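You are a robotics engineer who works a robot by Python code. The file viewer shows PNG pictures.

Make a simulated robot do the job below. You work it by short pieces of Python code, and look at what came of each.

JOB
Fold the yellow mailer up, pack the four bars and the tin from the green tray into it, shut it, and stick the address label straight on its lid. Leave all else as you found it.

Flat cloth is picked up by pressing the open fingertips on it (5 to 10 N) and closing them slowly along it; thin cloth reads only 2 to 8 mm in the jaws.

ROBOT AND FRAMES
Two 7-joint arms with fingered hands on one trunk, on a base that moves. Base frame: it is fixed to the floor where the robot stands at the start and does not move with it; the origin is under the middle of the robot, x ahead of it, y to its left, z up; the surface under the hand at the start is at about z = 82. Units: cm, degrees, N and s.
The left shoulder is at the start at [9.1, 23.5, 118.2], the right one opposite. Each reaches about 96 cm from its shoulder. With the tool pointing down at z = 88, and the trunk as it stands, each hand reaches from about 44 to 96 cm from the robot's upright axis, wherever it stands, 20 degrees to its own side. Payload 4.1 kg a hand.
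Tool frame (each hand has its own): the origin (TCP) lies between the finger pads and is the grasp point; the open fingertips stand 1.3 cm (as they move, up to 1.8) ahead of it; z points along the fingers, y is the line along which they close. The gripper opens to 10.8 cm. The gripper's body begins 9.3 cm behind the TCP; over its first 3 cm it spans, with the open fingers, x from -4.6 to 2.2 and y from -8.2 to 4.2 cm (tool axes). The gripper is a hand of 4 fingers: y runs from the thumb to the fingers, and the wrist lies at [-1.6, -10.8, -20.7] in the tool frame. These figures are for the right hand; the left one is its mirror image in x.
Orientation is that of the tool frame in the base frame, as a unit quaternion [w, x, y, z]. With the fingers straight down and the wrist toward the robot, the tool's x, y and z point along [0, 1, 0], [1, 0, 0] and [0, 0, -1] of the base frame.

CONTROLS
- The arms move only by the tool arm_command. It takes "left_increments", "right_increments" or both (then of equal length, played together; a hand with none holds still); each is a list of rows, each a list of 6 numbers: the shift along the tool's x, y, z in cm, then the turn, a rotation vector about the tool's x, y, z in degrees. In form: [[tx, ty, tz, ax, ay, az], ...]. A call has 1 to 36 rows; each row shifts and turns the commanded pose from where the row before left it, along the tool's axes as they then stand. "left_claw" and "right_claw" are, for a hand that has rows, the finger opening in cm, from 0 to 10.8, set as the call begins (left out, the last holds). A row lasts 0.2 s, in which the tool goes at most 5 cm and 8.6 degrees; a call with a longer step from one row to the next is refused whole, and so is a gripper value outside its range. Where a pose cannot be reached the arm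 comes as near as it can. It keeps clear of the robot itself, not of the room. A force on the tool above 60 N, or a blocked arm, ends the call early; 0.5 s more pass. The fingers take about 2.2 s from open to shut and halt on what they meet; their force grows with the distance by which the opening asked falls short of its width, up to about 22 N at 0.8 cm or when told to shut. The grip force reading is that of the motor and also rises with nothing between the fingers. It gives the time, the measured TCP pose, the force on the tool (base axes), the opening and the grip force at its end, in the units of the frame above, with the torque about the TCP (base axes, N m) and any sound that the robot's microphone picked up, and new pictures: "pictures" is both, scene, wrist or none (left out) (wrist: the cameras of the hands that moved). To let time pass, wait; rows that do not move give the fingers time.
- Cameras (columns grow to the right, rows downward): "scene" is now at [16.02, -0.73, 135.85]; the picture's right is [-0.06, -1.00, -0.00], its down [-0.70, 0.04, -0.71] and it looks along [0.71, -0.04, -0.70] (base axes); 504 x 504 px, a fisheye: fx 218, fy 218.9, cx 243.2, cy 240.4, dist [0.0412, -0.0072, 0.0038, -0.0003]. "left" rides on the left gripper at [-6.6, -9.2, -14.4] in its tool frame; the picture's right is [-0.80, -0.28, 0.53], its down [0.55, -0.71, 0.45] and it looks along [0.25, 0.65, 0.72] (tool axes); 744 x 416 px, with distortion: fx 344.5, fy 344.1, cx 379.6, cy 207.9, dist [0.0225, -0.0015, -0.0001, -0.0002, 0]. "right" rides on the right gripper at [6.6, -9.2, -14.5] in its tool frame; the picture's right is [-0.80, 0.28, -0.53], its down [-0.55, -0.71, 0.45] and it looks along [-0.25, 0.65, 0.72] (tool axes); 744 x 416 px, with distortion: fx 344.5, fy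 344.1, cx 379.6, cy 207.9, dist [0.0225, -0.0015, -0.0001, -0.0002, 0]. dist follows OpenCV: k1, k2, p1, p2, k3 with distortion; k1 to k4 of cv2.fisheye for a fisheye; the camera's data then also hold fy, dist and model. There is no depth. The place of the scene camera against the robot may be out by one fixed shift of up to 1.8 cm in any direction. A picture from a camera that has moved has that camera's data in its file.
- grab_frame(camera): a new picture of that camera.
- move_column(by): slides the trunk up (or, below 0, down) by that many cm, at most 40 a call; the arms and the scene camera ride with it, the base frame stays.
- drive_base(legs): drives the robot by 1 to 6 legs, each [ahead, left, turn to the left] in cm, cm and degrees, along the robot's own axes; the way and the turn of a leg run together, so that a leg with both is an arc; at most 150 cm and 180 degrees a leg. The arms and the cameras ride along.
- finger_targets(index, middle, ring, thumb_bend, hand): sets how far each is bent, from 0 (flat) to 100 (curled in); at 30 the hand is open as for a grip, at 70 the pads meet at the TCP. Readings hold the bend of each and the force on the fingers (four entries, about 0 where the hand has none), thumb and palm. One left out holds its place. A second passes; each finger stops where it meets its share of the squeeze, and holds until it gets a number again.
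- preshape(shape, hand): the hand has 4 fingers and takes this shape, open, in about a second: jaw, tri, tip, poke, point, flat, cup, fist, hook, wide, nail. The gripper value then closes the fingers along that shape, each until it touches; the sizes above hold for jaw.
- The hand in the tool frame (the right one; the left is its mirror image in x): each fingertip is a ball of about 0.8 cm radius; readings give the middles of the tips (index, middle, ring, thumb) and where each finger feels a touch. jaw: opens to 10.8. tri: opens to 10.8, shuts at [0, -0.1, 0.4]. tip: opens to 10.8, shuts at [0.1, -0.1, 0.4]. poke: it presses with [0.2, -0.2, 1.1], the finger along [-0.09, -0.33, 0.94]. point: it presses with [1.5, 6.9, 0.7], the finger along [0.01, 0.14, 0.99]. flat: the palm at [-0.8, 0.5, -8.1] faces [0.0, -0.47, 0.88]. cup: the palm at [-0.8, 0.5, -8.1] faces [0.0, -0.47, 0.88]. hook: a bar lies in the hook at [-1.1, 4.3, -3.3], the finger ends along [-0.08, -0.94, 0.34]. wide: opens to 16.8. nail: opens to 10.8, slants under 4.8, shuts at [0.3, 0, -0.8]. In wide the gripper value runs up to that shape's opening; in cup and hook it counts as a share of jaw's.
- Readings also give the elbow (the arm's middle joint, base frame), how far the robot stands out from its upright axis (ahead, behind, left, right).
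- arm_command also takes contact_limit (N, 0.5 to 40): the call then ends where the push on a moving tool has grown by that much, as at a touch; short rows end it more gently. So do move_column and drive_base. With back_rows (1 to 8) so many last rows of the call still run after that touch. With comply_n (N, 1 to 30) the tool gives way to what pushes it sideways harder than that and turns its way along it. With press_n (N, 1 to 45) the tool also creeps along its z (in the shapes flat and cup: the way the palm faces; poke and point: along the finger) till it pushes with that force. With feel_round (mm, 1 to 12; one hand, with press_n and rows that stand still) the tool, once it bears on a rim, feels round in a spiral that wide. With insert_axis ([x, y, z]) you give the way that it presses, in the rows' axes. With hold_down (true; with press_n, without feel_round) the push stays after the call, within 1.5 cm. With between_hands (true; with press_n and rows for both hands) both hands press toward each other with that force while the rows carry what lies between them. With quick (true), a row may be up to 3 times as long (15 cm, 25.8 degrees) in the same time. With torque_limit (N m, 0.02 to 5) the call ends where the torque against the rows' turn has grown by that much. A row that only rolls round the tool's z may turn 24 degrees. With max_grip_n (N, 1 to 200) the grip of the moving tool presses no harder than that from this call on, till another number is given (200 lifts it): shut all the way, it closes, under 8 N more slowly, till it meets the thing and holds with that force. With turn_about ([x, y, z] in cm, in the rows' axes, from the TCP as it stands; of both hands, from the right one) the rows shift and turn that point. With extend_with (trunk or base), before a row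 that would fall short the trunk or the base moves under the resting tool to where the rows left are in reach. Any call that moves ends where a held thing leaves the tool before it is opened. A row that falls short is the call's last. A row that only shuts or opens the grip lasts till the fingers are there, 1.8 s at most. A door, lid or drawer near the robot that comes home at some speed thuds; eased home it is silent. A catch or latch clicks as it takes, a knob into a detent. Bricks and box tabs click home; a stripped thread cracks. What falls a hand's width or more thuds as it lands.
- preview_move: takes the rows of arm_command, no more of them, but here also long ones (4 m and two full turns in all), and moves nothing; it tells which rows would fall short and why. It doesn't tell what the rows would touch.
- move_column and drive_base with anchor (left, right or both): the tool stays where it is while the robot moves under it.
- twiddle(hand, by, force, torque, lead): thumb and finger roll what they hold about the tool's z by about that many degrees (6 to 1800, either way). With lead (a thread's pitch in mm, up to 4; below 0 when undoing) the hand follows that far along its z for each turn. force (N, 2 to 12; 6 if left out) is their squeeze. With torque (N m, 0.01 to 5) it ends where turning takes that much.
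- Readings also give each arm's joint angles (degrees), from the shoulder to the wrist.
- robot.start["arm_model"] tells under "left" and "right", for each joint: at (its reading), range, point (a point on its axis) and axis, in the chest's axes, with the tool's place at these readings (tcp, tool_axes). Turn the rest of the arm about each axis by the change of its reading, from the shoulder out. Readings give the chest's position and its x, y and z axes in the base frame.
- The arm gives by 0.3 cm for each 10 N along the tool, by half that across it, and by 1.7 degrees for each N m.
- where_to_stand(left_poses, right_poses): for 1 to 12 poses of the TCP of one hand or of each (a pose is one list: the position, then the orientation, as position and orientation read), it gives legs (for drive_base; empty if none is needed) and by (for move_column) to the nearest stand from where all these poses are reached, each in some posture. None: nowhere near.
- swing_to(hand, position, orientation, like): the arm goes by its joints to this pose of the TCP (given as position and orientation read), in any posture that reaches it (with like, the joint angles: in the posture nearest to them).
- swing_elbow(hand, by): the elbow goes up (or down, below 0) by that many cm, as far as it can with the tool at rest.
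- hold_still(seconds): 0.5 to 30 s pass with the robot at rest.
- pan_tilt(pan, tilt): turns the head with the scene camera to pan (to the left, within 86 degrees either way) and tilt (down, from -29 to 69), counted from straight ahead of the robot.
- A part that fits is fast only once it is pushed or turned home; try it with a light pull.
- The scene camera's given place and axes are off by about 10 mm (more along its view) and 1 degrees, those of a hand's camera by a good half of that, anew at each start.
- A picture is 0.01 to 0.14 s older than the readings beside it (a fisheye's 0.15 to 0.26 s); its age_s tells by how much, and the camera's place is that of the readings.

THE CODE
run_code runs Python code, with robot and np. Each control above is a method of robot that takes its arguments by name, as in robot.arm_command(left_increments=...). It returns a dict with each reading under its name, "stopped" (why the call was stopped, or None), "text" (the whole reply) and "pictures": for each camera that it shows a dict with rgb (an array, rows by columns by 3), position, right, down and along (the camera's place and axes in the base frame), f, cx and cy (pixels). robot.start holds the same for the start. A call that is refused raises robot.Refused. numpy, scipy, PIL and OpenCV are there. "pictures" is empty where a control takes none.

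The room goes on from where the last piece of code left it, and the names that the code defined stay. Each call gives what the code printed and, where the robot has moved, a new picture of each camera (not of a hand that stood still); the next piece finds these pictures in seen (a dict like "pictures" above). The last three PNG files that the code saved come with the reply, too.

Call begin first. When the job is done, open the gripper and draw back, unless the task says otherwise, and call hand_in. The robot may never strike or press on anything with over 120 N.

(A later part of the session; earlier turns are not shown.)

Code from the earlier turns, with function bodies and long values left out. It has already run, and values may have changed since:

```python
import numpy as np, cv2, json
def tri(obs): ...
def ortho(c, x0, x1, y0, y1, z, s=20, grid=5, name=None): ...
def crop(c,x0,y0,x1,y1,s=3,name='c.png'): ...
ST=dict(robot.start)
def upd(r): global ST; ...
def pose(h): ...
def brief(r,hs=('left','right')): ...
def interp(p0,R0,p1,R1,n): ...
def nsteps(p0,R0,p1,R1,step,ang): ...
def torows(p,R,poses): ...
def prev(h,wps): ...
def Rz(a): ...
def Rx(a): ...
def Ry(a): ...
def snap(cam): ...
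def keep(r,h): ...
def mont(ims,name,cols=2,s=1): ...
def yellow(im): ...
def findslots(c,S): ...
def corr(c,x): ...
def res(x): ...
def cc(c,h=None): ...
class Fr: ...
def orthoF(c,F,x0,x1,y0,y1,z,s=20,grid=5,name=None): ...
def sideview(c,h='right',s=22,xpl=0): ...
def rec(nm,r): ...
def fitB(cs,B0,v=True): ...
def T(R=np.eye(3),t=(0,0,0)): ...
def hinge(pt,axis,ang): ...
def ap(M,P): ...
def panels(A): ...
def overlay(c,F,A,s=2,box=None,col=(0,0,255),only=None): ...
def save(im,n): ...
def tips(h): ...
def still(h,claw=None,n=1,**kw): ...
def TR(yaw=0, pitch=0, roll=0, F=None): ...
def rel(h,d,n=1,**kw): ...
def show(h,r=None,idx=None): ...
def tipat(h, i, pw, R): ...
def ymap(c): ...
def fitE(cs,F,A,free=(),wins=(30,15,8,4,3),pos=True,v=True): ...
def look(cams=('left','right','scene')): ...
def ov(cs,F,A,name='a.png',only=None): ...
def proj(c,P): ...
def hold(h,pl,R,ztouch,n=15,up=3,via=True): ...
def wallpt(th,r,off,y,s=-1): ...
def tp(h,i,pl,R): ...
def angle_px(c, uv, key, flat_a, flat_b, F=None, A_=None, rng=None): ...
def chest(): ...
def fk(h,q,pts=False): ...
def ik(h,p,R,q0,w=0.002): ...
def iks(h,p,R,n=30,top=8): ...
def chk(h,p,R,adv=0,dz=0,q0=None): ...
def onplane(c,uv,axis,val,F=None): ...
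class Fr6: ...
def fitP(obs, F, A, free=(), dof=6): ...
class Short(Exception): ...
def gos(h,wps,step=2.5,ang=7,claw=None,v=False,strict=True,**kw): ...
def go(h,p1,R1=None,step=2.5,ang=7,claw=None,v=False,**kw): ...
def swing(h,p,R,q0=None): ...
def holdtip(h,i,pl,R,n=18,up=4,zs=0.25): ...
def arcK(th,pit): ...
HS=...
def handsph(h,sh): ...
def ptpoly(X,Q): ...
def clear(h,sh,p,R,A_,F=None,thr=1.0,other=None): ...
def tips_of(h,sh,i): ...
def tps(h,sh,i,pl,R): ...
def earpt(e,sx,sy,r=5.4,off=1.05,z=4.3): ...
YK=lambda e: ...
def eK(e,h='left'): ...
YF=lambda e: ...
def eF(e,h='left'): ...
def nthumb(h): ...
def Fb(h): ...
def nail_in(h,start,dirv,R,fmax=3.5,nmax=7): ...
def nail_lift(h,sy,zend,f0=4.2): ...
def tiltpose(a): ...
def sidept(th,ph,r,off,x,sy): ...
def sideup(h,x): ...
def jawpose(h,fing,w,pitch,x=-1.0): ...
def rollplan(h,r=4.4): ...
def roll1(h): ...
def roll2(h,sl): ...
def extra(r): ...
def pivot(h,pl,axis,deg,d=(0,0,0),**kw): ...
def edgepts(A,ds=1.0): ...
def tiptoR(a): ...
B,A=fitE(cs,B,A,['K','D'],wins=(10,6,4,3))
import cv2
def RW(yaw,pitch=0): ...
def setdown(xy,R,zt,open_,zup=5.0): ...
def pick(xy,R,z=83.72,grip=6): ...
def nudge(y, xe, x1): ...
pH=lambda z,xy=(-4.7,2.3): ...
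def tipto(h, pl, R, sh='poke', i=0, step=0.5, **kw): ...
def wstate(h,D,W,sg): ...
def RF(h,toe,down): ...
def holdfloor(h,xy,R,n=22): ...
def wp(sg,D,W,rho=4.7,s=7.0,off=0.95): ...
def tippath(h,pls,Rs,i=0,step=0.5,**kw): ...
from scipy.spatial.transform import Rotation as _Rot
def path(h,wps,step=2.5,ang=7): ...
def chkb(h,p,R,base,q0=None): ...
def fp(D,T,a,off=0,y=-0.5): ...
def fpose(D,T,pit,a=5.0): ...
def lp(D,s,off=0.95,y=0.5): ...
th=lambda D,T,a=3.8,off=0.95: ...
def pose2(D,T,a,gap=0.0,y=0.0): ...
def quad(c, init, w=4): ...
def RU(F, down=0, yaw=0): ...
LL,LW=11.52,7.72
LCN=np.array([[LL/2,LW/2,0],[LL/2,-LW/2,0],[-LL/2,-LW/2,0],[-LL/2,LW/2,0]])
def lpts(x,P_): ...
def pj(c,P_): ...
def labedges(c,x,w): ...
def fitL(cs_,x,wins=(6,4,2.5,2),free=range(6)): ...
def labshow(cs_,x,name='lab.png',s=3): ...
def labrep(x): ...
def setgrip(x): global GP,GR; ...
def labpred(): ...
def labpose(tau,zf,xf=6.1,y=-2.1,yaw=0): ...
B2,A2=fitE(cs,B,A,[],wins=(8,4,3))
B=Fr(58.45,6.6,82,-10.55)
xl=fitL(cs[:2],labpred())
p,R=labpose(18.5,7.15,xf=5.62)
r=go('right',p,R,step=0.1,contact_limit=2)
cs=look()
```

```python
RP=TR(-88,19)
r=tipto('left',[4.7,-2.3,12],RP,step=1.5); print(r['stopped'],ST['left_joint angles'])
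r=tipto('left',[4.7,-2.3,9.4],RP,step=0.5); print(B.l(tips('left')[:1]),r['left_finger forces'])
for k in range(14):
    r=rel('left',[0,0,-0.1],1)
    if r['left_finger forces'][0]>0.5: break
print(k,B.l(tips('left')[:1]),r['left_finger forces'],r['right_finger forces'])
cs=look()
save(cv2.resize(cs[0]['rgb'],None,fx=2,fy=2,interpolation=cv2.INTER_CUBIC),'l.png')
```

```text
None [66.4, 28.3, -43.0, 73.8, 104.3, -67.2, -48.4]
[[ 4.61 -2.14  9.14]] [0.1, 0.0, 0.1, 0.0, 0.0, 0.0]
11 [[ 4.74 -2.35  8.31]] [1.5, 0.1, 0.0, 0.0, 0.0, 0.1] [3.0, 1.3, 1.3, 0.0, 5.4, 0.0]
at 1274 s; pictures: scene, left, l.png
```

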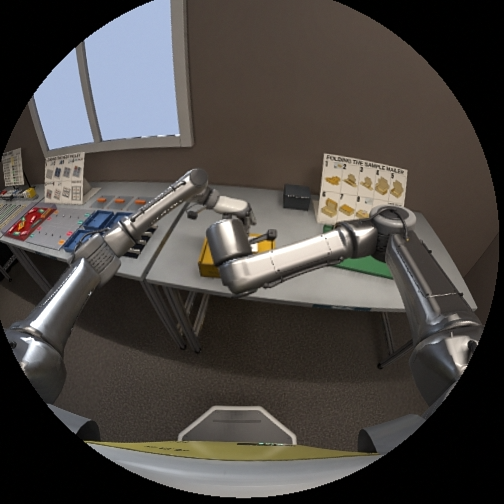

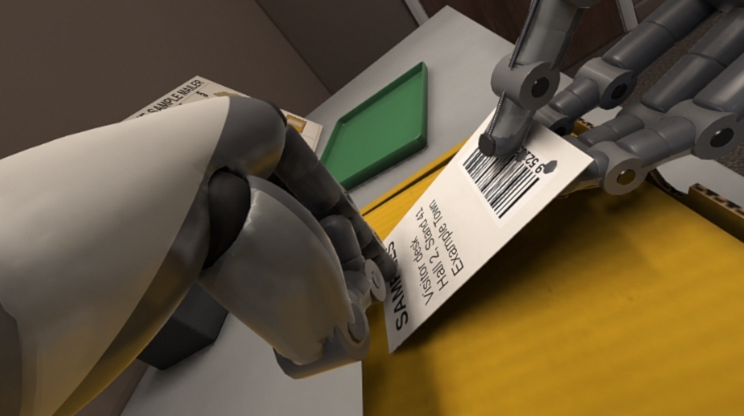

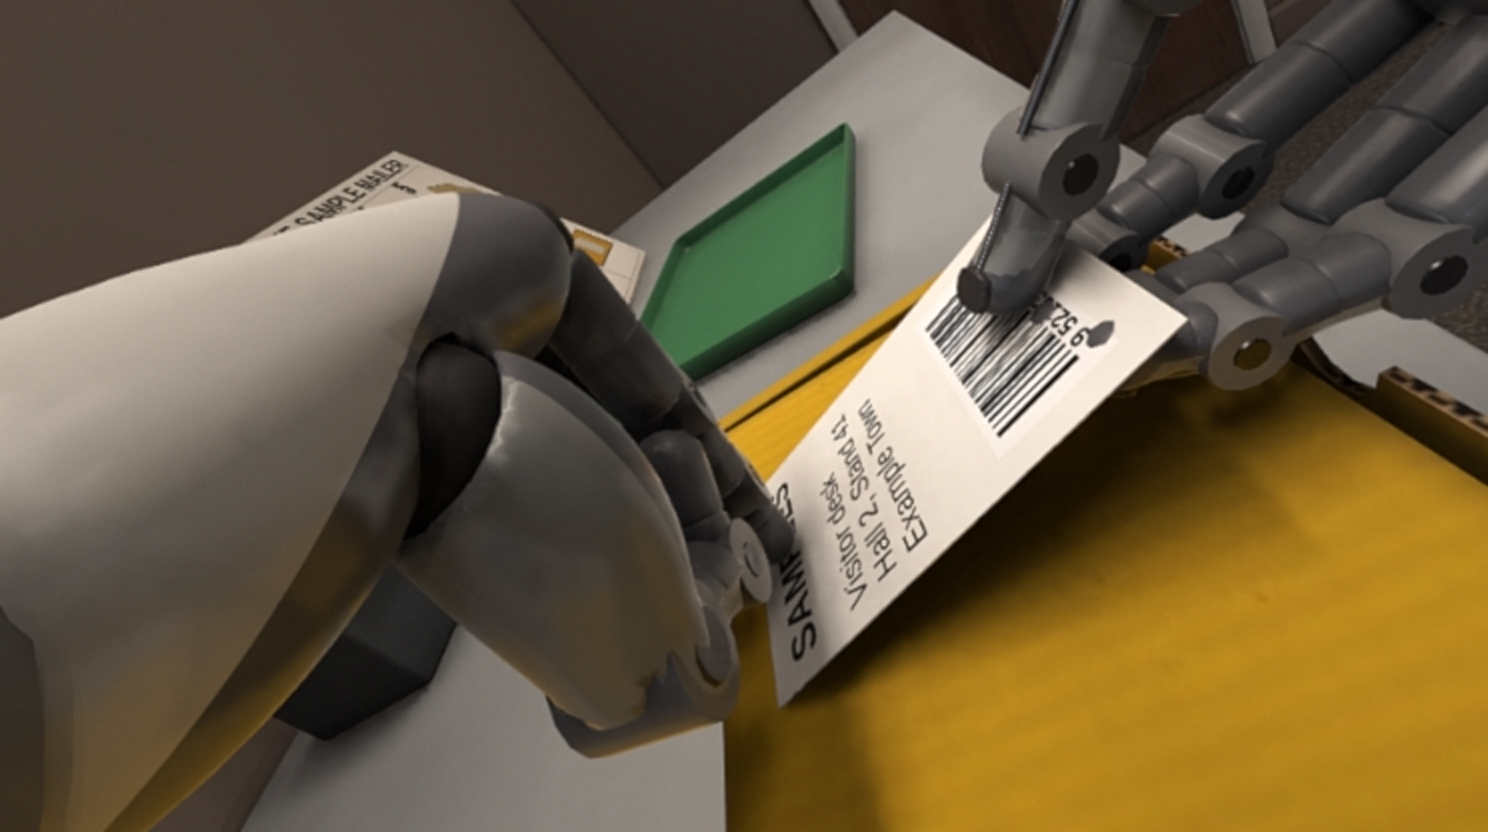

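```python
r=robot.hold_still(seconds=0.5); upd(r)
print(r['text'])
cs=look(['left','right','scene'])
save(cs[0]['rgb'],'l.png'); save(cs[1]['rgb'],'r.png'); save(cs[2]['rgb'],'s.png')
```

```text
time_s: 1274.4
left_position: [63.06, 3.59, 90.5]
left_orientation: [0.165, 0.984, -0.073, -0.014]
left_wrist_force: [-1.0, -0.2, 0.3]
left_mean force: [0.36, -0.16, 1.49]
left_moment: [-0.02, 0.0, 0.0]
left_opening: 0.0
left_gripper_force: 0.0
left_shape: poke
left_bend: [71.0, 93.0, 95.0, 100.0]
left_finger forces: [0.8, 0.0, 0.0, 0.0, 0.0, 0.0]
left_fingertips: [[-0.17, 0.05, 0.31], [0.92, -0.46, -5.09], [2.71, -0.8, -5.93], [-0.55, -0.24, -4.46]]
left_touch: [[-0.48, 0.49, 1.19], -, -, -]
left_joint angles: [63.7, 27.3, -44.2, 72.4, 103.9, -65.0, -51.6]
left_elbow: [39.95, 41.75, 104.97]
right_position: [53.81, 4.97, 92.18]
right_orientation: [0.343, -0.562, 0.604, -0.45]
right_wrist_force: [-1.1, -0.1, 0.1]
right_mean force: [0.09, 0.03, -0.34]
right_moment: [-0.02, 0.01, 0.03]
right_opening: 0.0
right_gripper_force: 6.1
right_shape: jaw
right_bend: [70.0, 71.0, 72.0, 69.0]
right_finger forces: [3.0, 1.1, 1.1, 0.1, 5.2, 0.0]
right_fingertips: [[0.85, 0.33, 0.54], [-0.98, 0.19, 0.36], [-2.8, 0.11, -0.04], [0.13, -1.04, 0.34]]
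right_touch: [[0.83, -0.13, 0.44], [-1.08, -0.41, 0.37], [-2.68, -0.56, -0.01], [-0.07, -0.35, 0.32]]
right_joint angles: [76.7, 33.5, -85.0, 122.4, 46.2, -95.4, -73.7]
right_elbow: [35.08, -23.79, 112.51]
trunk travel left (down, up): [-67.2, 26.8]
robot x, y, heading: [-7.15, 13.96, -5.8]
stands out: [78.5, 28.9, 40.8, 40.1]
chest position: [-6.59, 13.82, 116.68]
chest axes: [[0.9952, -0.0982, -0.0048], [0.0982, 0.9952, -0.0002], [0.0048, -0.0003, 1.0]]
head pan, tilt: [0.0, 41.9]
at 1274 s; pictures: scene, l.png, r.png, s.png
```

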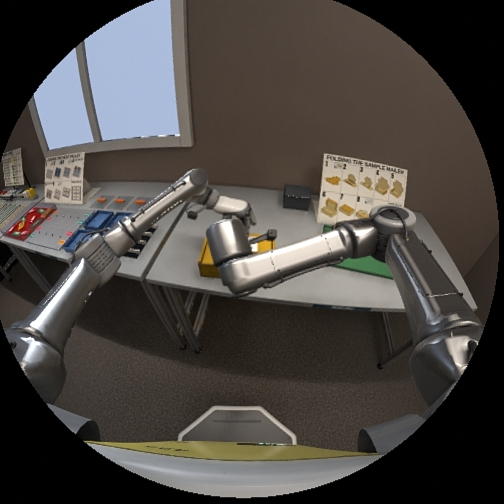

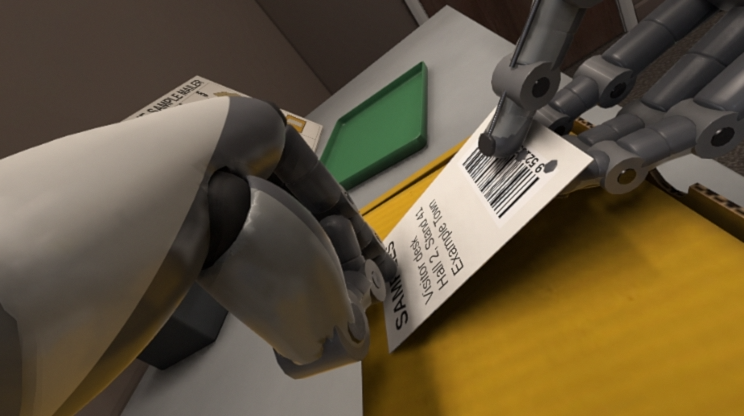

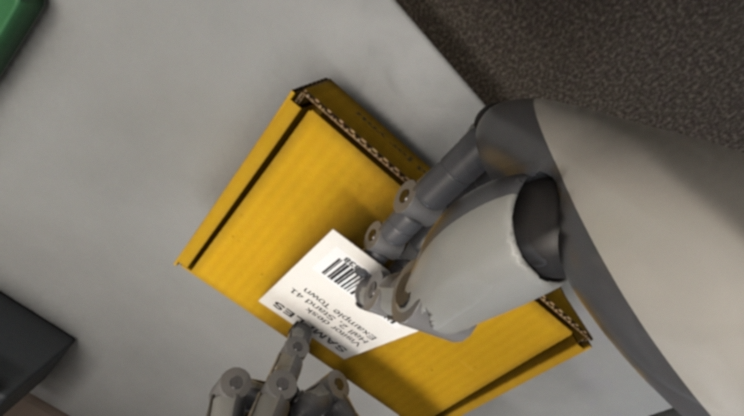

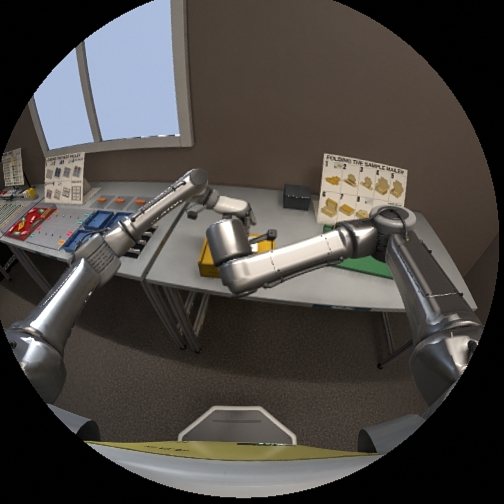

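```python
r=still('left',n=4,press_n=2.5,hold_down=True); show('left',r,0); extra(r)
r=upd(robot.hold_still(seconds=0.5)); show('left',r,0); show('right',r); print(r['left_mean force'],r['right_mean force'])
```

```text
l tcp [ 4.98 -2.14  8.41] F [0.49 0.09 2.4 ] ff [2.1, 0.0, 0.0, 0.0, 0.0, 0.0] tip [ 4.81 -2.29  8.13] touch [[4.53, -2.93, 7.45], None, None, None] 
l tcp [ 4.94 -2.11  8.4 ] F [ 1.76 -0.69  2.5 ] ff [3.1, 0.1, 0.0, 0.1, 0.1, 0.0] tip [ 4.74 -2.37  8.04] touch [[4.44, -2.95, 7.32], None, None, None] 
r tcp [-4.28 -2.47 10.18] F [-0.72  0.07  0.1 ] ff [3.4, 1.4, 1.2, 0.0, 5.6, 0.0] tip  touch [[-3.81, -3.34, 10.33], [-3.84, -1.49, 10.27], [-4.2, 0.26, 10.42], [-3.92, -2.45, 10.36]] 
[1.54, -0.47, 2.74] [-0.36, 0.01, -0.63]
at 1276 s; pictures: scene
```

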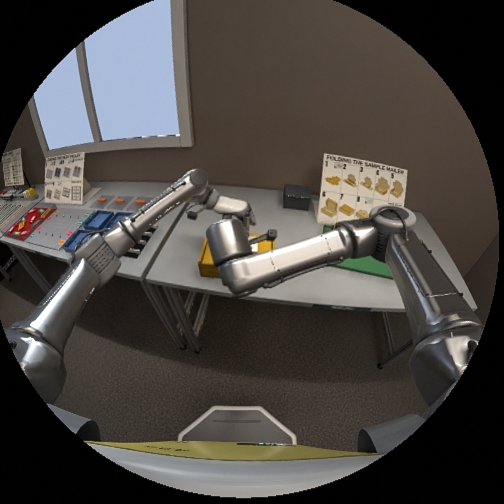

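```python
r=upd(robot.finger_targets(thumb_bend=55,hand='right')); show('left',r,0); show('right',r); print(B.l(tips('right')), r['right_bend']); extra(r)
cs=look(['left','right'])
save(cs[0]['rgb'],'l.png'); save(cs[1]['rgb'],'r.png')
orthoF(cs[1],B,-9,10,-13,13,7.3,s=32,grid=2,name='o.png')
```

```text
l tcp [ 4.93 -2.15  8.42] F [ 2.09 -0.83  3.  ] ff [3.6, 0.0, 0.0, 0.0, 0.0, 0.0] tip [ 4.75 -2.5   8.09] touch [[4.46, -3.03, 7.36], None, None, None] 
r tcp [-4.25 -2.47 10.17] F [-0.36  0.85 -0.9 ] ff [0.5, 0.0, 0.0, 0.0, 0.0, 0.0] tip  touch [[-3.57, -3.4, 10.37], None, None, None] 
[[-3.92 -3.35  9.76]
 [-4.09 -1.53  9.66]
 [-4.41  0.38  9.87]
 [-2.96 -2.03 12.55]] [70.0, 71.0, 72.0, 56.0]
at 1278 s; pictures: scene, right, l.png, r.png, o.png
```

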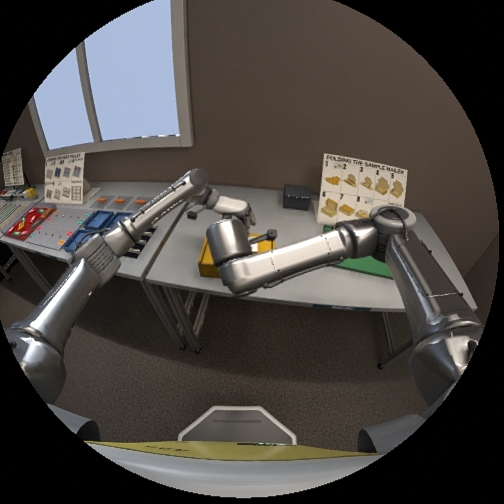

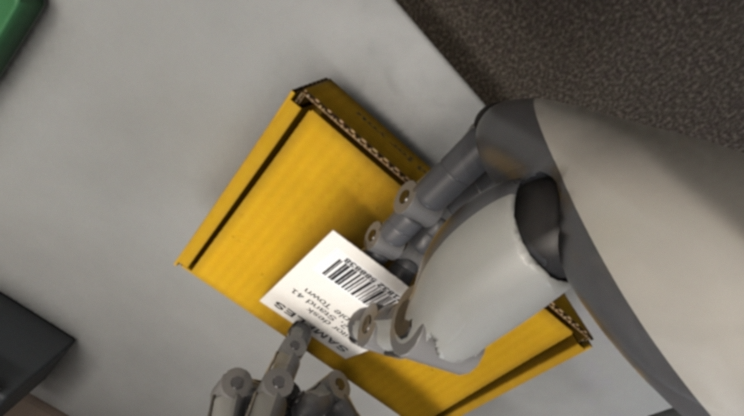

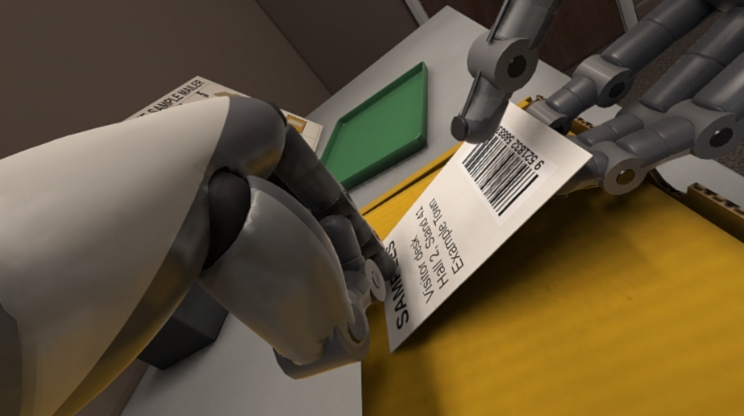

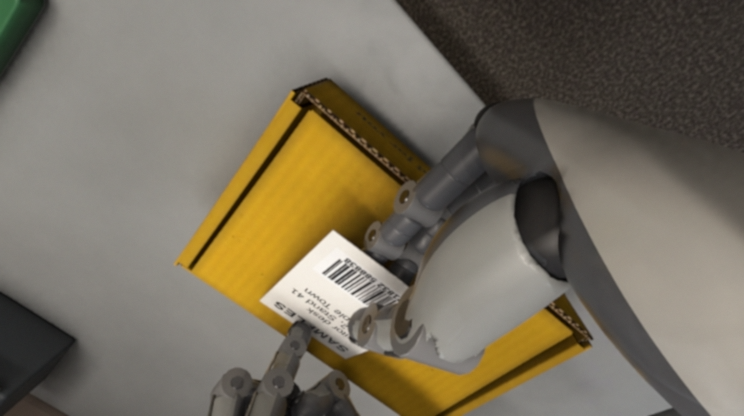

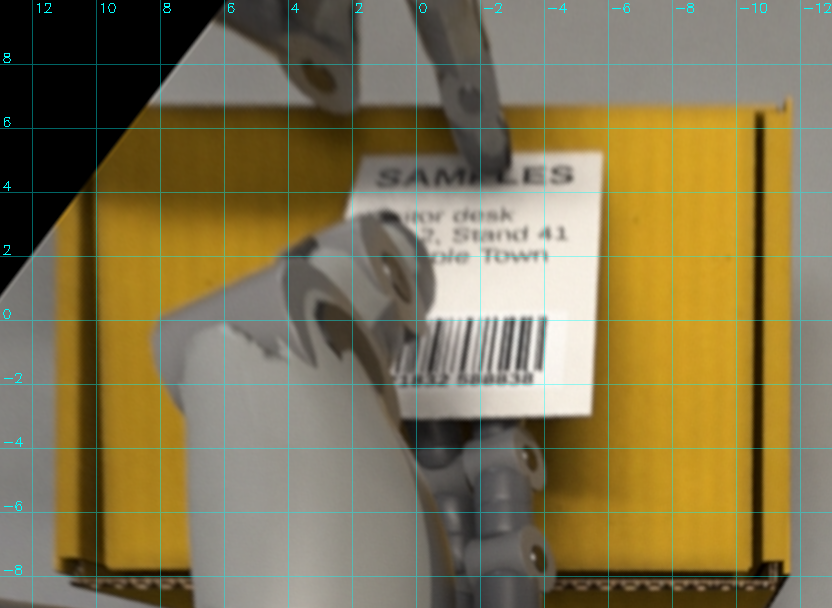

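```python
r=rel('right',[-1.2,0,0],n=6); show('left',r,0); show('right',r); print(B.l(tips('right'))); extra(r)
cs=look(['left','right'])
save(cs[0]['rgb'],'l.png')
orthoF(cs[1],B,-9,10,-13,13,7.3,s=32,grid=2,name='o.png')
```

```text
l tcp [ 5.12 -2.17  8.49] F [0.8  0.05 2.5 ] ff [1.7, 0.0, 0.0, 0.0, 0.0, 0.0] tip [ 4.98 -2.56  8.21] touch [[4.6, -3.23, 7.47], None, None, None] 
r tcp [-5.55 -2.52 10.14] F [-1.08 -0.2  -0.2 ] ff [0.1, 0.0, 0.0, 0.0, 0.0, 0.1] tip  touch None 
[[-5.23 -3.39  9.73]
 [-5.39 -1.58  9.63]
 [-5.72  0.33  9.84]
 [-4.11 -2.03 12.77]]
at 1279 s; pictures: scene, right, l.png, o.png
```

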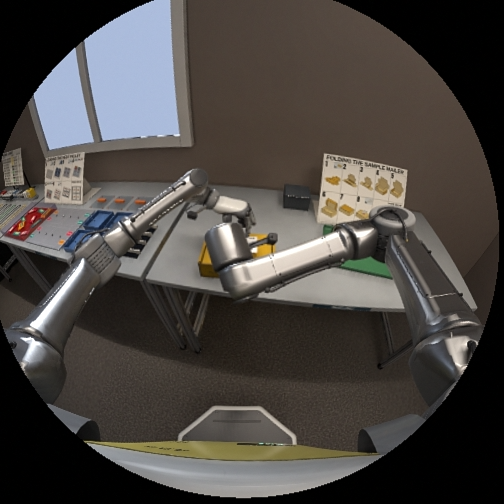

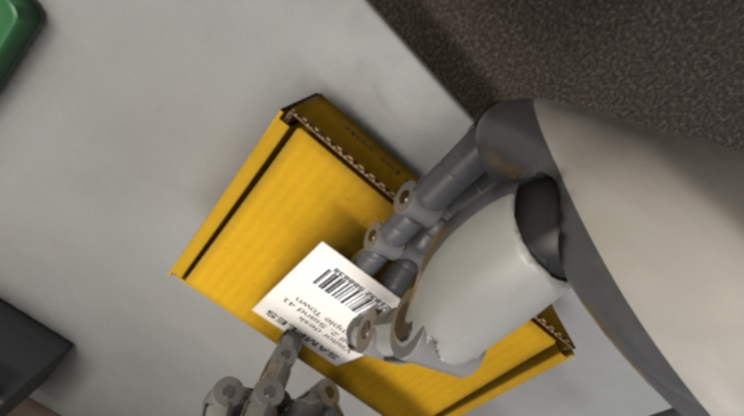

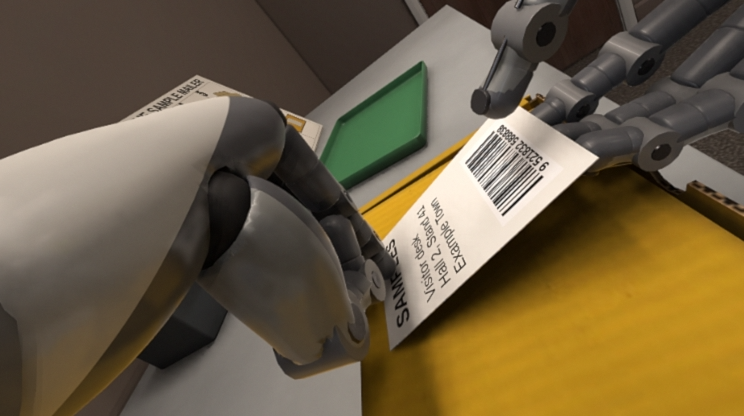

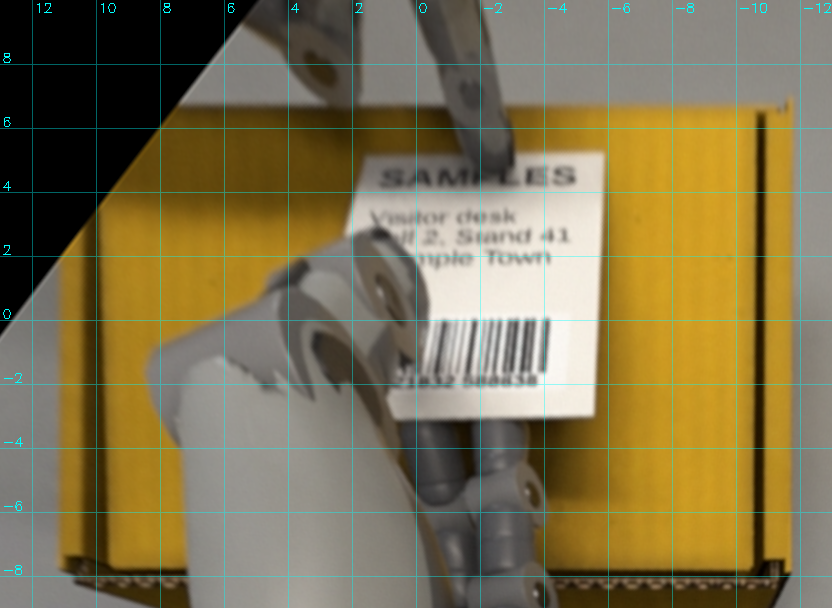

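```python
r=rel('right',[-2.0,0,0],n=14); show('left',r,0); show('right',r); print(B.l(tips('right'))); extra(r)
cs=look(['left','right'])
save(cs[0]['rgb'],'l.png')
orthoF(cs[1],B,-9,10,-13,13,7.3,s=32,grid=2,name='o.png')
```

```text
l tcp [ 5.02 -2.12  8.06] F [-0.09  0.49  0.9 ] ff [1.4, 0.1, 0.1, 0.0, 0.0, 0.0] tip [ 4.8  -2.3   7.79] touch [[4.45, -2.8, 6.99], None, None, None] 
r tcp [-7.27 -2.46 10.25] F [0.32 0.47 0.1 ] ff [0.0, 0.0, 0.1, 0.0, 0.1, 0.0] tip  touch None 
[[-6.94 -3.34  9.84]
 [-7.11 -1.53  9.74]
 [-7.44  0.39  9.95]
 [-5.9  -1.86 12.89]]
at 1283 s; pictures: scene, right, left, l.png, o.png
```

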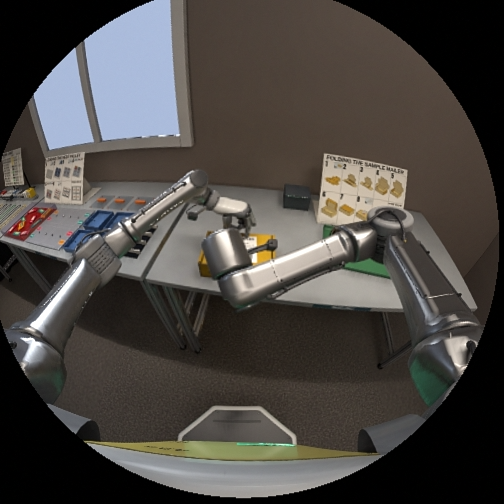

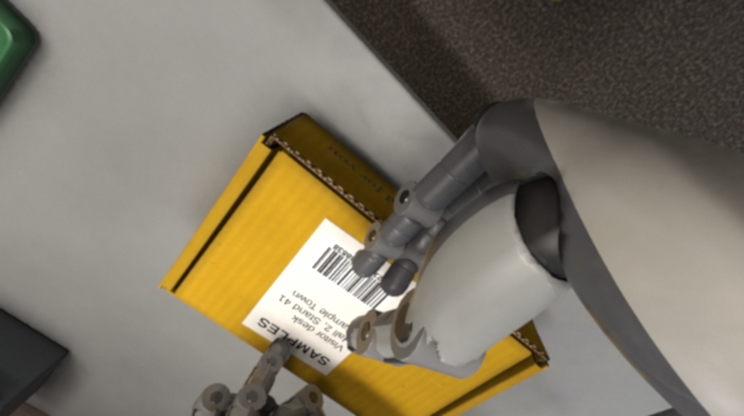

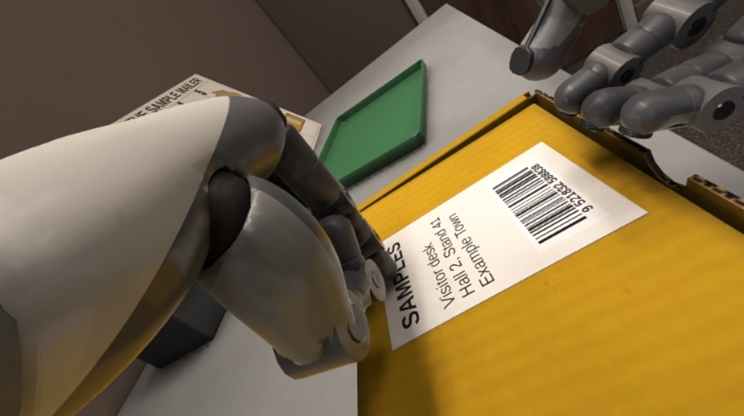

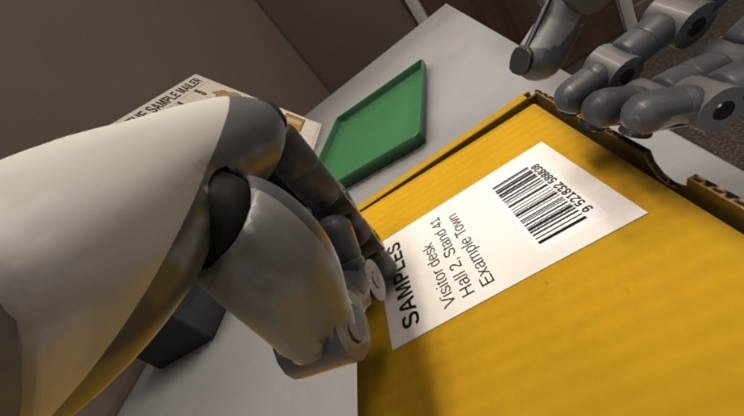

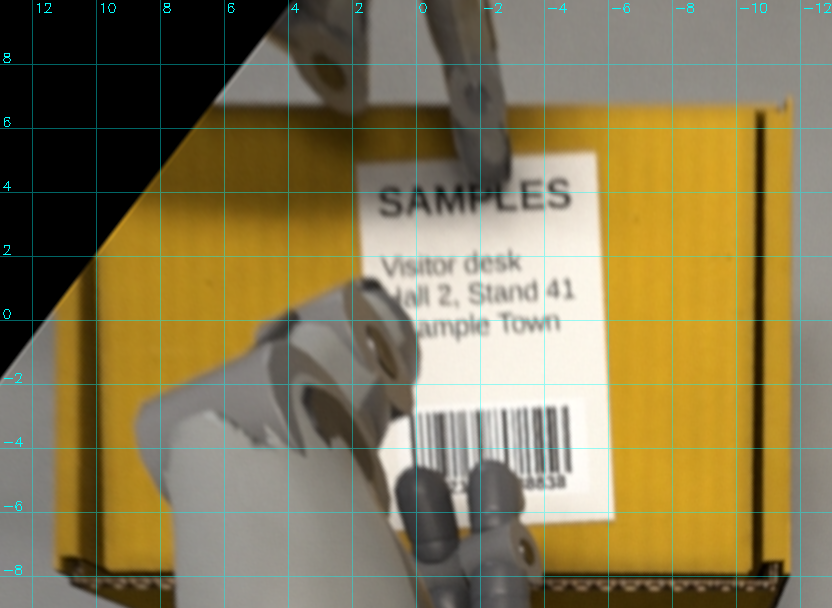

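```python
r=rel('left',[0,0,1.5],n=3); show('left',r,0); extra(r)
r=rel('right',[-3.0,0,3.0],n=4); show('right',r); extra(r)
cs=look(['left','right','scene'])
orthoF(cs[0],B,-9,10,-13,13,7.1,s=32,grid=2,name='ol.png')
orthoF(cs[1],B,-9,10,-13,13,7.1,s=32,grid=2,name='o.png')
```

```text
l tcp [ 4.9  -2.15  9.44] F [0.6  0.62 0.9 ] ff [0.1, 0.1, 0.0, 0.0, 0.0, 0.1] tip [ 4.67 -2.33  9.17] touch None 
r tcp [-10.39  -2.33  13.35] F [ 0.74 -0.68 -0.8 ] ff [0.0, 0.1, 0.0, 0.0, 0.1, 0.1] tip  touch None 
at 1286 s; pictures: scene, right, left, ol.png, o.png
```

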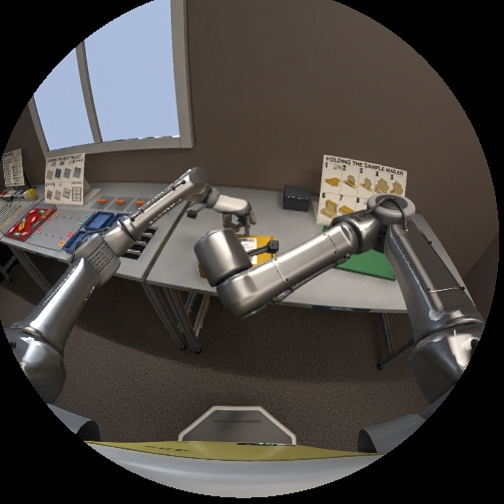

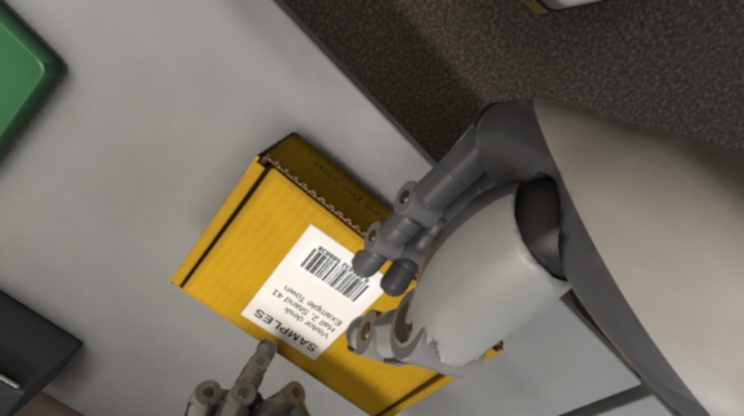

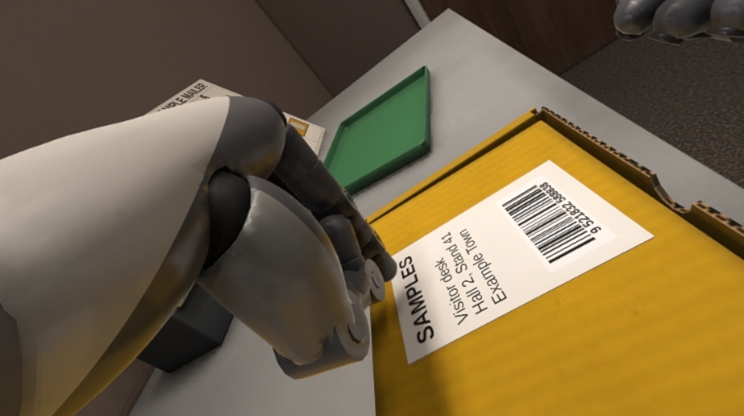

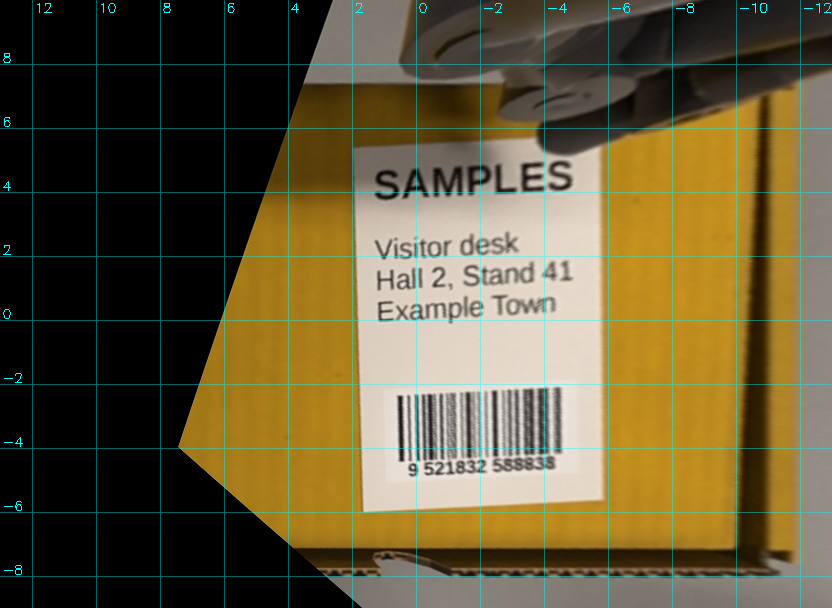

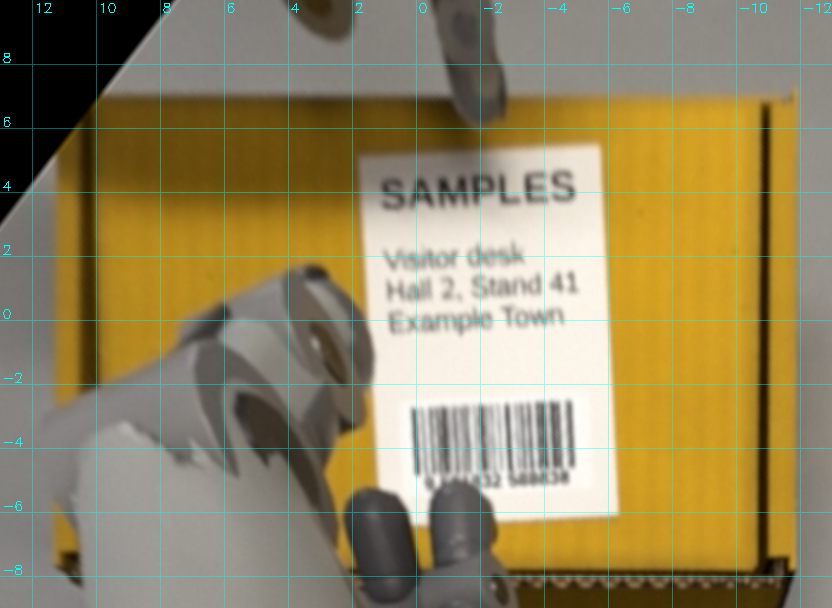

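```python
print(LCN, LL)
from scipy.ndimage import map_coordinates, gaussian_filter1d
def edgeang(c,z,p0,p1,w=0.6,chan=None,sign=0,n=30):
    # find edge near the segment p0-p1 (box frame) in plane z; return angle (deg) relative to the segment and offset
    p0=np.array(p0,float);p1=np.array(p1,float); t=(p1-p0)/np.linalg.norm(p1-p0); nn=np.array([-t[1],t[0]])
    ss=np.linspace(0,np.linalg.norm(p1-p0),n); ds=np.arange(-w,w+1e-6,0.02); off=[]
    img=c['rgb'].astype(float); g=img[...,2] if chan is None else img@np.array(chan,float)
    for s in ss:
        q=p0+t*s+ds[:,None]*nn; zz=z(q) if callable(z) else np.full(len(q),z)
        P=np.array([B.w([a,b,c_]) for (a,b),c_ in zip(q,zz)]); uv=proj(c,P)
        v=map_coordinates(g,[uv[:,1],uv[:,0]],order=3); d=gaussian_filter1d(v,3,order=1)
        d=abs(d) if sign==0 else d*sign
        k=np.argmax(d); off.append(ds[k])
    off=np.array(off); m=np.ones(n,bool)
    for _ in range(3):
        a=np.polyfit(ss[m],off[m],1); res=off-np.polyval(a,ss); m=abs(res)<max(2.5*np.std(res[m]),0.02)
    return round(np.degrees(np.arctan(a[0])),2), round(np.polyval(a,ss.mean()),2), round(np.std(res[m]),3)
zl=lambda q: 7.1+0.015*q[:,0]
def meas(c):
    print(' lab far ',edgeang(c,zl,(5.4,-5.3),(5.4,1.3)))
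    print(' lab right',edgeang(c,zl,(-5.5,-6.0),(5,-6.0)))
    print(' lab left',edgeang(c,zl,(-4,1.5),(5,1.5)))
    print(' box back',edgeang(c,7.2,(7.0,-10),(7.0,3)))
    print(' box right',edgeang(c,7.2,(-7,-11.8),(6,-11.8)))
for c in cs[:2]: meas(c); print()
```

```text
[[ 5.76  3.86  0.  ]
 [ 5.76 -3.86  0.  ]
 [-5.76 -3.86  0.  ]
 [-5.76  3.86  0.  ]] 11.52
 lab far  (np.float64(-3.67), np.float64(0.02), np.float64(0.207))
 lab right (np.float64(1.65), np.float64(0.2), np.float64(0.007))
 lab left (np.float64(2.22), np.float64(0.36), np.float64(0.006))
 box back (np.float64(-4.24), np.float64(0.01), np.float64(0.185))
 box right (np.float64(-0.09), np.float64(0.11), np.float64(0.018))

 lab far  (np.float64(2.81), np.float64(0.17), np.float64(0.008))
 lab right (np.float64(2.76), np.float64(-0.04), np.float64(0.006))
 lab left (np.float64(3.27), np.float64(0.04), np.float64(0.008))
 box back (np.float64(-0.28), np.float64(0.16), np.float64(0.014))
 box right (np.float64(-0.3), np.float64(-0.06), np.float64(0.01))
at 1286 s; pictures: none, as the robot has not moved
```

```python
p,R=pose('right'); print(B.l(p), B.R.T@R)
p,R=pose('left'); print(B.l(p), B.R.T@R)
for c in cs[:2]: print(B.l(c['position']))
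```

```text
[-10.39  -2.33  13.35] [[ 0.05 -0.36  0.93]
 [-0.99 -0.1   0.01]
 [ 0.09 -0.93 -0.36]]
[ 4.91 -2.14  9.43] [[ 1.    0.03  0.01]
 [ 0.03 -0.94 -0.33]
 [-0.    0.33 -0.95]]
[-1.81 11.52 20.17]
[-20.13  -7.91  27.39]
at 1286 s; pictures: none, as the robot has not moved
```

```python
p,R=pose('right')
for d in ([-5,-2,2],[-6,-4,3],[-8,-4,4]):
    print(d,chk('right',p+B.R@np.array(d,float),R))
pl,Rl=pose('left')
pt=pl+B.R@np.array([-9.5,0,-1.5])
print(chk('left',pt,Rl))
print(clear('left','poke',pt,Rl,A,other=('jaw',p+B.R@np.array([-6,-4,3.]),R)))
```

```text
[-5, -2, 2] e=0.0 m=2 q=[  81   33  -84  142   54 -107  -57] elbow=[ 36 -23 116] wrist=[ 28  10 115]
[-6, -4, 3] e=0.8 m=0 q=[  75   33  -77  144   55 -115  -60] elbow=[ 35 -24 112] wrist=[ 27   9 116]
[-8, -4, 4] e=2.1 m=0 q=[  80   31  -78  144   63 -115  -54] elbow=[ 36 -22 115] wrist=[ 27  11 117]
e=0.0 m=46 q=[ 54  35 -46  98  97 -59 -37] elbow=[ 37  49 102] wrist=[ 58  22 106]
Traceback (most recent call last):
  File "code193", line 7, in <module>
    print(clear('left','poke',pt,Rl,A,other=('jaw',p+B.R@np.array([-6,-4,3.]),R)))
          ~~~~~^^^^^^^^^^^^^^^^^^^^^^^^^^^^^^^^^^^^^^^^^^^^^^^^^^^^^^^^^^^^^^^^^^
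  File "code59", line 49, in clear
    h2='left' if h=='right' else 'right'; X2,nm2=handsph(h2,other[0]); p2,R2=other[1:] if len(other)>1 else pose(h2)
                                                 ~~~~~~~^^^^^^^^^^^^^
  File "code59", line 16, in handsph
    S=HS[sh]; out=[]
      ~~^^^^
KeyError: 'jaw'
at 1286 s; pictures: none, as the robot has not moved
```

```python
print(HS.keys())
p,R=pose('right')
RPR=TR(80,19)
wps=[(B.w([-10.4,-5,20]),R),(B.w([-8,-14,26]),R),(B.w([-2,-14,24]),RPR)]
ps=path('right',wps,2.5,7)
q=ST['right_joint angles']
for i,(pp,RR) in enumerate(ps):
    q,e,m=ik('right',pp,RR,q)
    if i%2==0 or i==len(ps)-1: print(i,np.round(B.l(pp),1),round(e,1),round(m),np.round(q))
rows=torows(p,R,ps)
print(len(rows)); print(robot.preview_move(right_increments=rows[:36])['text'])
```

```text
dict_keys(['jaw10', 'jaw5', 'jaw0', 'poke', 'point', 'flat', 'nthumb', 'wide', 'wide14'])
0 [-10.4  -3.2  15.6] 0.0 10 [  82.   35.  -83.  134.   54. -102.  -65.]
2 [-10.4  -5.   20. ] 0.0 7 [  85.   39.  -79.  137.   60. -103.  -66.]
4 [-9.4 -8.6 22.4] 0.0 4 [  85.   46.  -76.  140.   63. -102.  -70.]
6 [ -8.5 -12.2  24.8] 0.0 2 [  86.   53.  -73.  142.   66. -100.  -74.]
8 [ -7.7 -14.   25.9] 0.0 4 [ 85.  57. -69. 140.  72. -97. -74.]
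10 [ -7.1 -14.   25.7] 0.0 9 [ 84.  57. -64. 135.  79. -93. -68.]
12 [ -6.4 -14.   25.5] 0.0 14 [ 83.  58. -61. 130.  85. -90. -63.]
14 [ -5.8 -14.   25.3] 0.0 19 [ 81.  59. -57. 125.  91. -86. -58.]
16 [ -5.2 -14.   25.1] 0.0 23 [ 78.  60. -54. 121.  96. -81. -53.]
18 [ -4.5 -14.   24.8] 0.0 27 [ 76.  61. -51. 117. 100. -77. -48.]
20 [ -3.9 -14.   24.6] 0.0 30 [ 73.  62. -49. 114. 104. -72. -43.]
22 [ -3.3 -14.   24.4] 0.0 32 [ 69.  63. -46. 112. 107. -66. -38.]
24 [ -2.6 -14.   24.2] 0.0 34 [ 65.  64. -44. 110. 109. -60. -31.]
26 [ -2. -14.  24.] 0.0 34 [ 61.  65. -43. 110. 111. -53. -24.]
27
every row is in reach
right fingertips at the last pose, as now bent (base frame): [[53.3, -6.0, 105.5], [55.0, -6.8, 105.5], [56.6, -7.7, 105.8], [53.3, -9.4, 104.4]]
at 1286 s; pictures: scene
```

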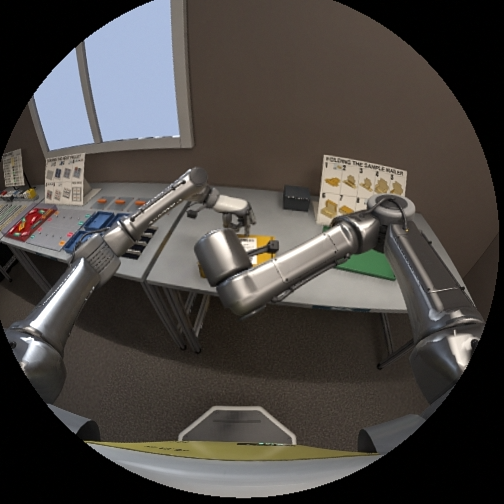

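```python
r=gos('right',wps,2.5,7); show('right',r); print(ST['right_joint angles'],ST['right_elbow'])
r=upd(robot.preshape(shape='poke',hand='right'))
cs=look(['left','right','scene'])
orthoF(cs[1],B,-9,10,-13,13,7.1,s=32,grid=2,name='o.png')
meas(cs[1])
```

```text
r tcp [ -1.88 -14.01  23.81] F [ 0.   0.  -0.2] ff [0.0, 0.1, 0.0, 0.0, 0.0, 0.1] tip  touch None 
[62.0, 66.8, -45.4, 111.0, 112.1, -50.0, -25.7] [20.93, -42.19, 117.13]
 lab far  (np.float64(4.13), np.float64(-0.0), np.float64(0.04))
 lab right (np.float64(3.64), np.float64(0.06), np.float64(0.009))
 lab left (np.float64(3.72), np.float64(0.24), np.float64(0.009))
 box back (np.float64(0.3), np.float64(-0.11), np.float64(0.016))
 box right (np.float64(0.02), np.float64(-0.01), np.float64(0.017))
at 1293 s; pictures: scene, right, o.png
```

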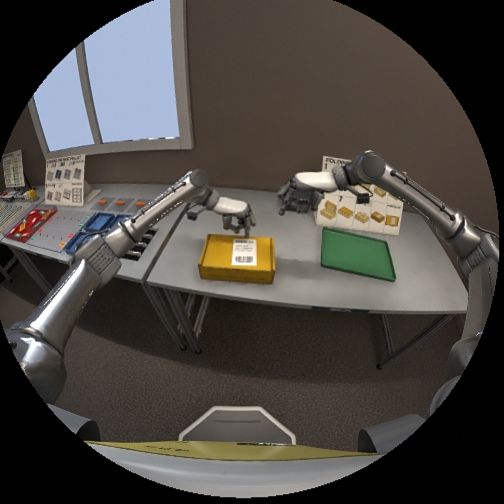

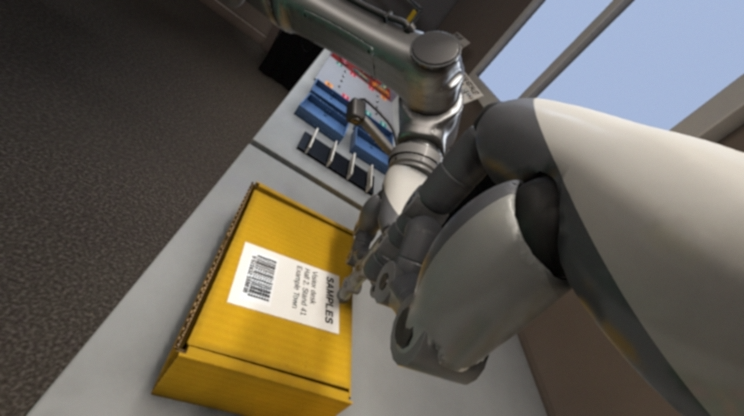

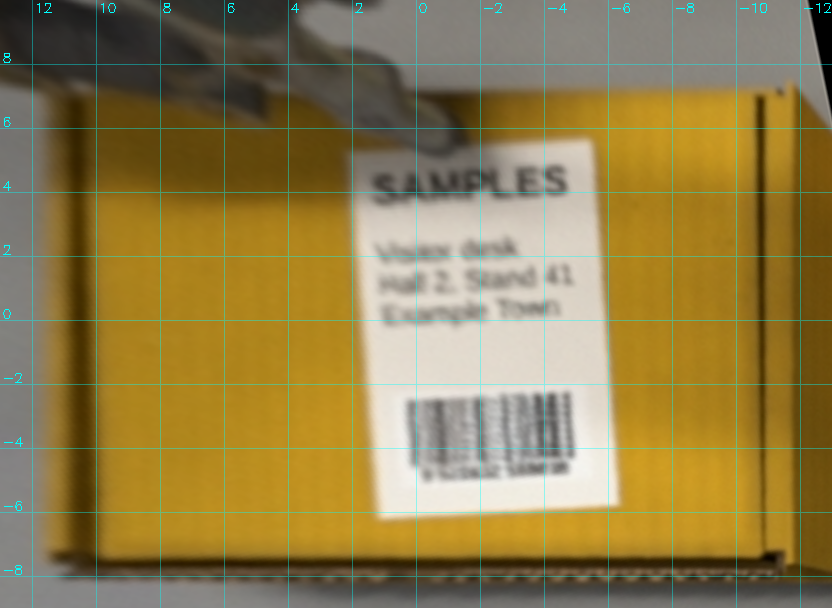

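```python
r=tipto('left',[-4.3,-2.6,9.2],RP,step=1.5); show('left',r,0)
r=tipto('left',[-4.3,-2.6,8.2],RP,step=0.3); show('left',r,0)
for k in range(10):
    if ST['left_finger forces'][0]>=0.35: break
    r=rel('left',[0,0,-0.08],n=1); show('left',r,0)
```

```text
l tcp [-4.3  -2.39  9.38] F [-0.21  0.06  0.  ] ff [0.0, 0.0, 0.1, 0.0, 0.0, 0.0] tip [-4.52 -2.57  9.11] touch None 
l tcp [-3.91 -2.46  8.4 ] F [ 0.81  0.56 -0.8 ] ff [0.0, 0.0, 0.0, 0.1, 0.0, 0.0] tip [-4.13 -2.64  8.13] touch None 
l tcp [-3.87 -2.46  8.29] F [ 0.05  0.82 -0.3 ] ff [0.0, 0.0, 0.1, 0.0, 0.0, 0.1] tip [-4.1  -2.65  8.02] touch None 
l tcp [-3.9  -2.44  8.22] F [0.01 0.51 1.2 ] ff [0.0, 0.0, 0.1, 0.0, 0.0, 0.0] tip [-4.12 -2.62  7.95] touch None 
l tcp [-3.9  -2.34  8.18] F [-0.46  0.83  0.1 ] ff [0.0, 0.1, 0.0, 0.0, 0.1, 0.0] tip [-4.12 -2.53  7.91] touch None 
l tcp [-3.9  -2.42  8.05] F [ 0.83  0.46 -0.2 ] ff [0.1, 0.1, 0.1, 0.0, 0.0, 0.1] tip [-4.13 -2.6   7.78] touch None 
l tcp [-3.89 -2.41  8.05] F [ 0.47  0.19 -0.3 ] ff [0.1, 0.0, 0.1, 0.1, 0.0, 0.1] tip [-4.12 -2.6   7.78] touch None 
l tcp [-3.88 -2.29  7.96] F [ 0.01 -0.61 -0.2 ] ff [0.0, 0.0, 0.1, 0.0, 0.1, 0.0] tip [-4.1  -2.47  7.69] touch None 
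l tcp [-3.86 -2.4   7.86] F [-0.48  0.93  0.  ] ff [0.0, 0.0, 0.1, 0.1, 0.0, 0.0] tip [-4.08 -2.58  7.59] touch None 
l tcp [-3.87 -2.48  7.86] F [-0.64  0.69  1.6 ] ff [1.1, 0.1, 0.1, 0.0, 0.0, 0.0] tip [-4.09 -2.67  7.59] touch [[-4.35, -3.17, 6.83], None, None, None]
at 1301 s; pictures: scene, left
```

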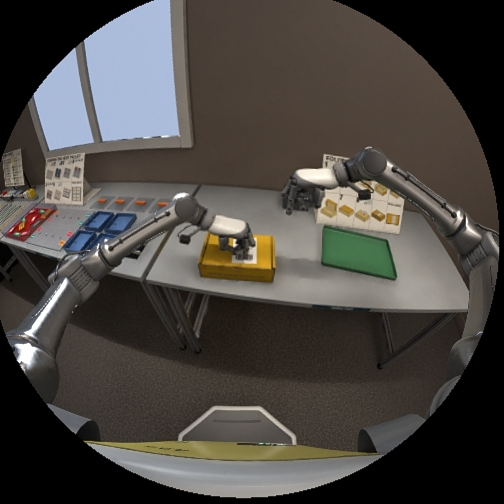

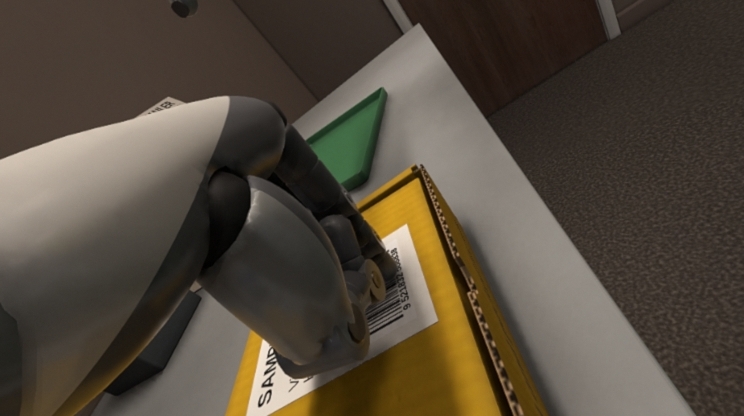

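```python
c0=look(['right'])[0]; meas(c0)
r=rel('left',[0,0.4,0],n=4); show('left',r,0)
c1=look(['right'])[0]; meas(c1)
mont([orthoF(c,B,-9,10,-13,13,7.1,s=28,grid=2) for c in (c0,c1)],'o.png',2)
```

```text
lab far  (np.float64(3.11), np.float64(-0.05), np.float64(0.008))
 lab right (np.float64(3.76), np.float64(0.06), np.float64(0.007))
 lab left (np.float64(3.09), np.float64(-0.03), np.float64(0.339))
 box back (np.float64(0.28), np.float64(-0.11), np.float64(0.023))
 box right (np.float64(-0.04), np.float64(-0.01), np.float64(0.017))
l tcp [-3.85 -1.97  7.77] F [0.28 0.15 0.2 ] ff [0.3, 0.0, 0.1, 0.1, 0.0, 0.1] tip [-4.04 -2.47  7.52] touch None 
 lab far  (np.float64(3.08), np.float64(-0.05), np.float64(0.007))
 lab right (np.float64(3.69), np.float64(0.06), np.float64(0.008))
 lab left (np.float64(1.12), np.float64(0.02), np.float64(0.368))
 box back (np.float64(0.21), np.float64(-0.11), np.float64(0.024))
 box right (np.float64(-0.0), np.float64(-0.01), np.float64(0.018))
at 1302 s; pictures: scene, left, o.png
```

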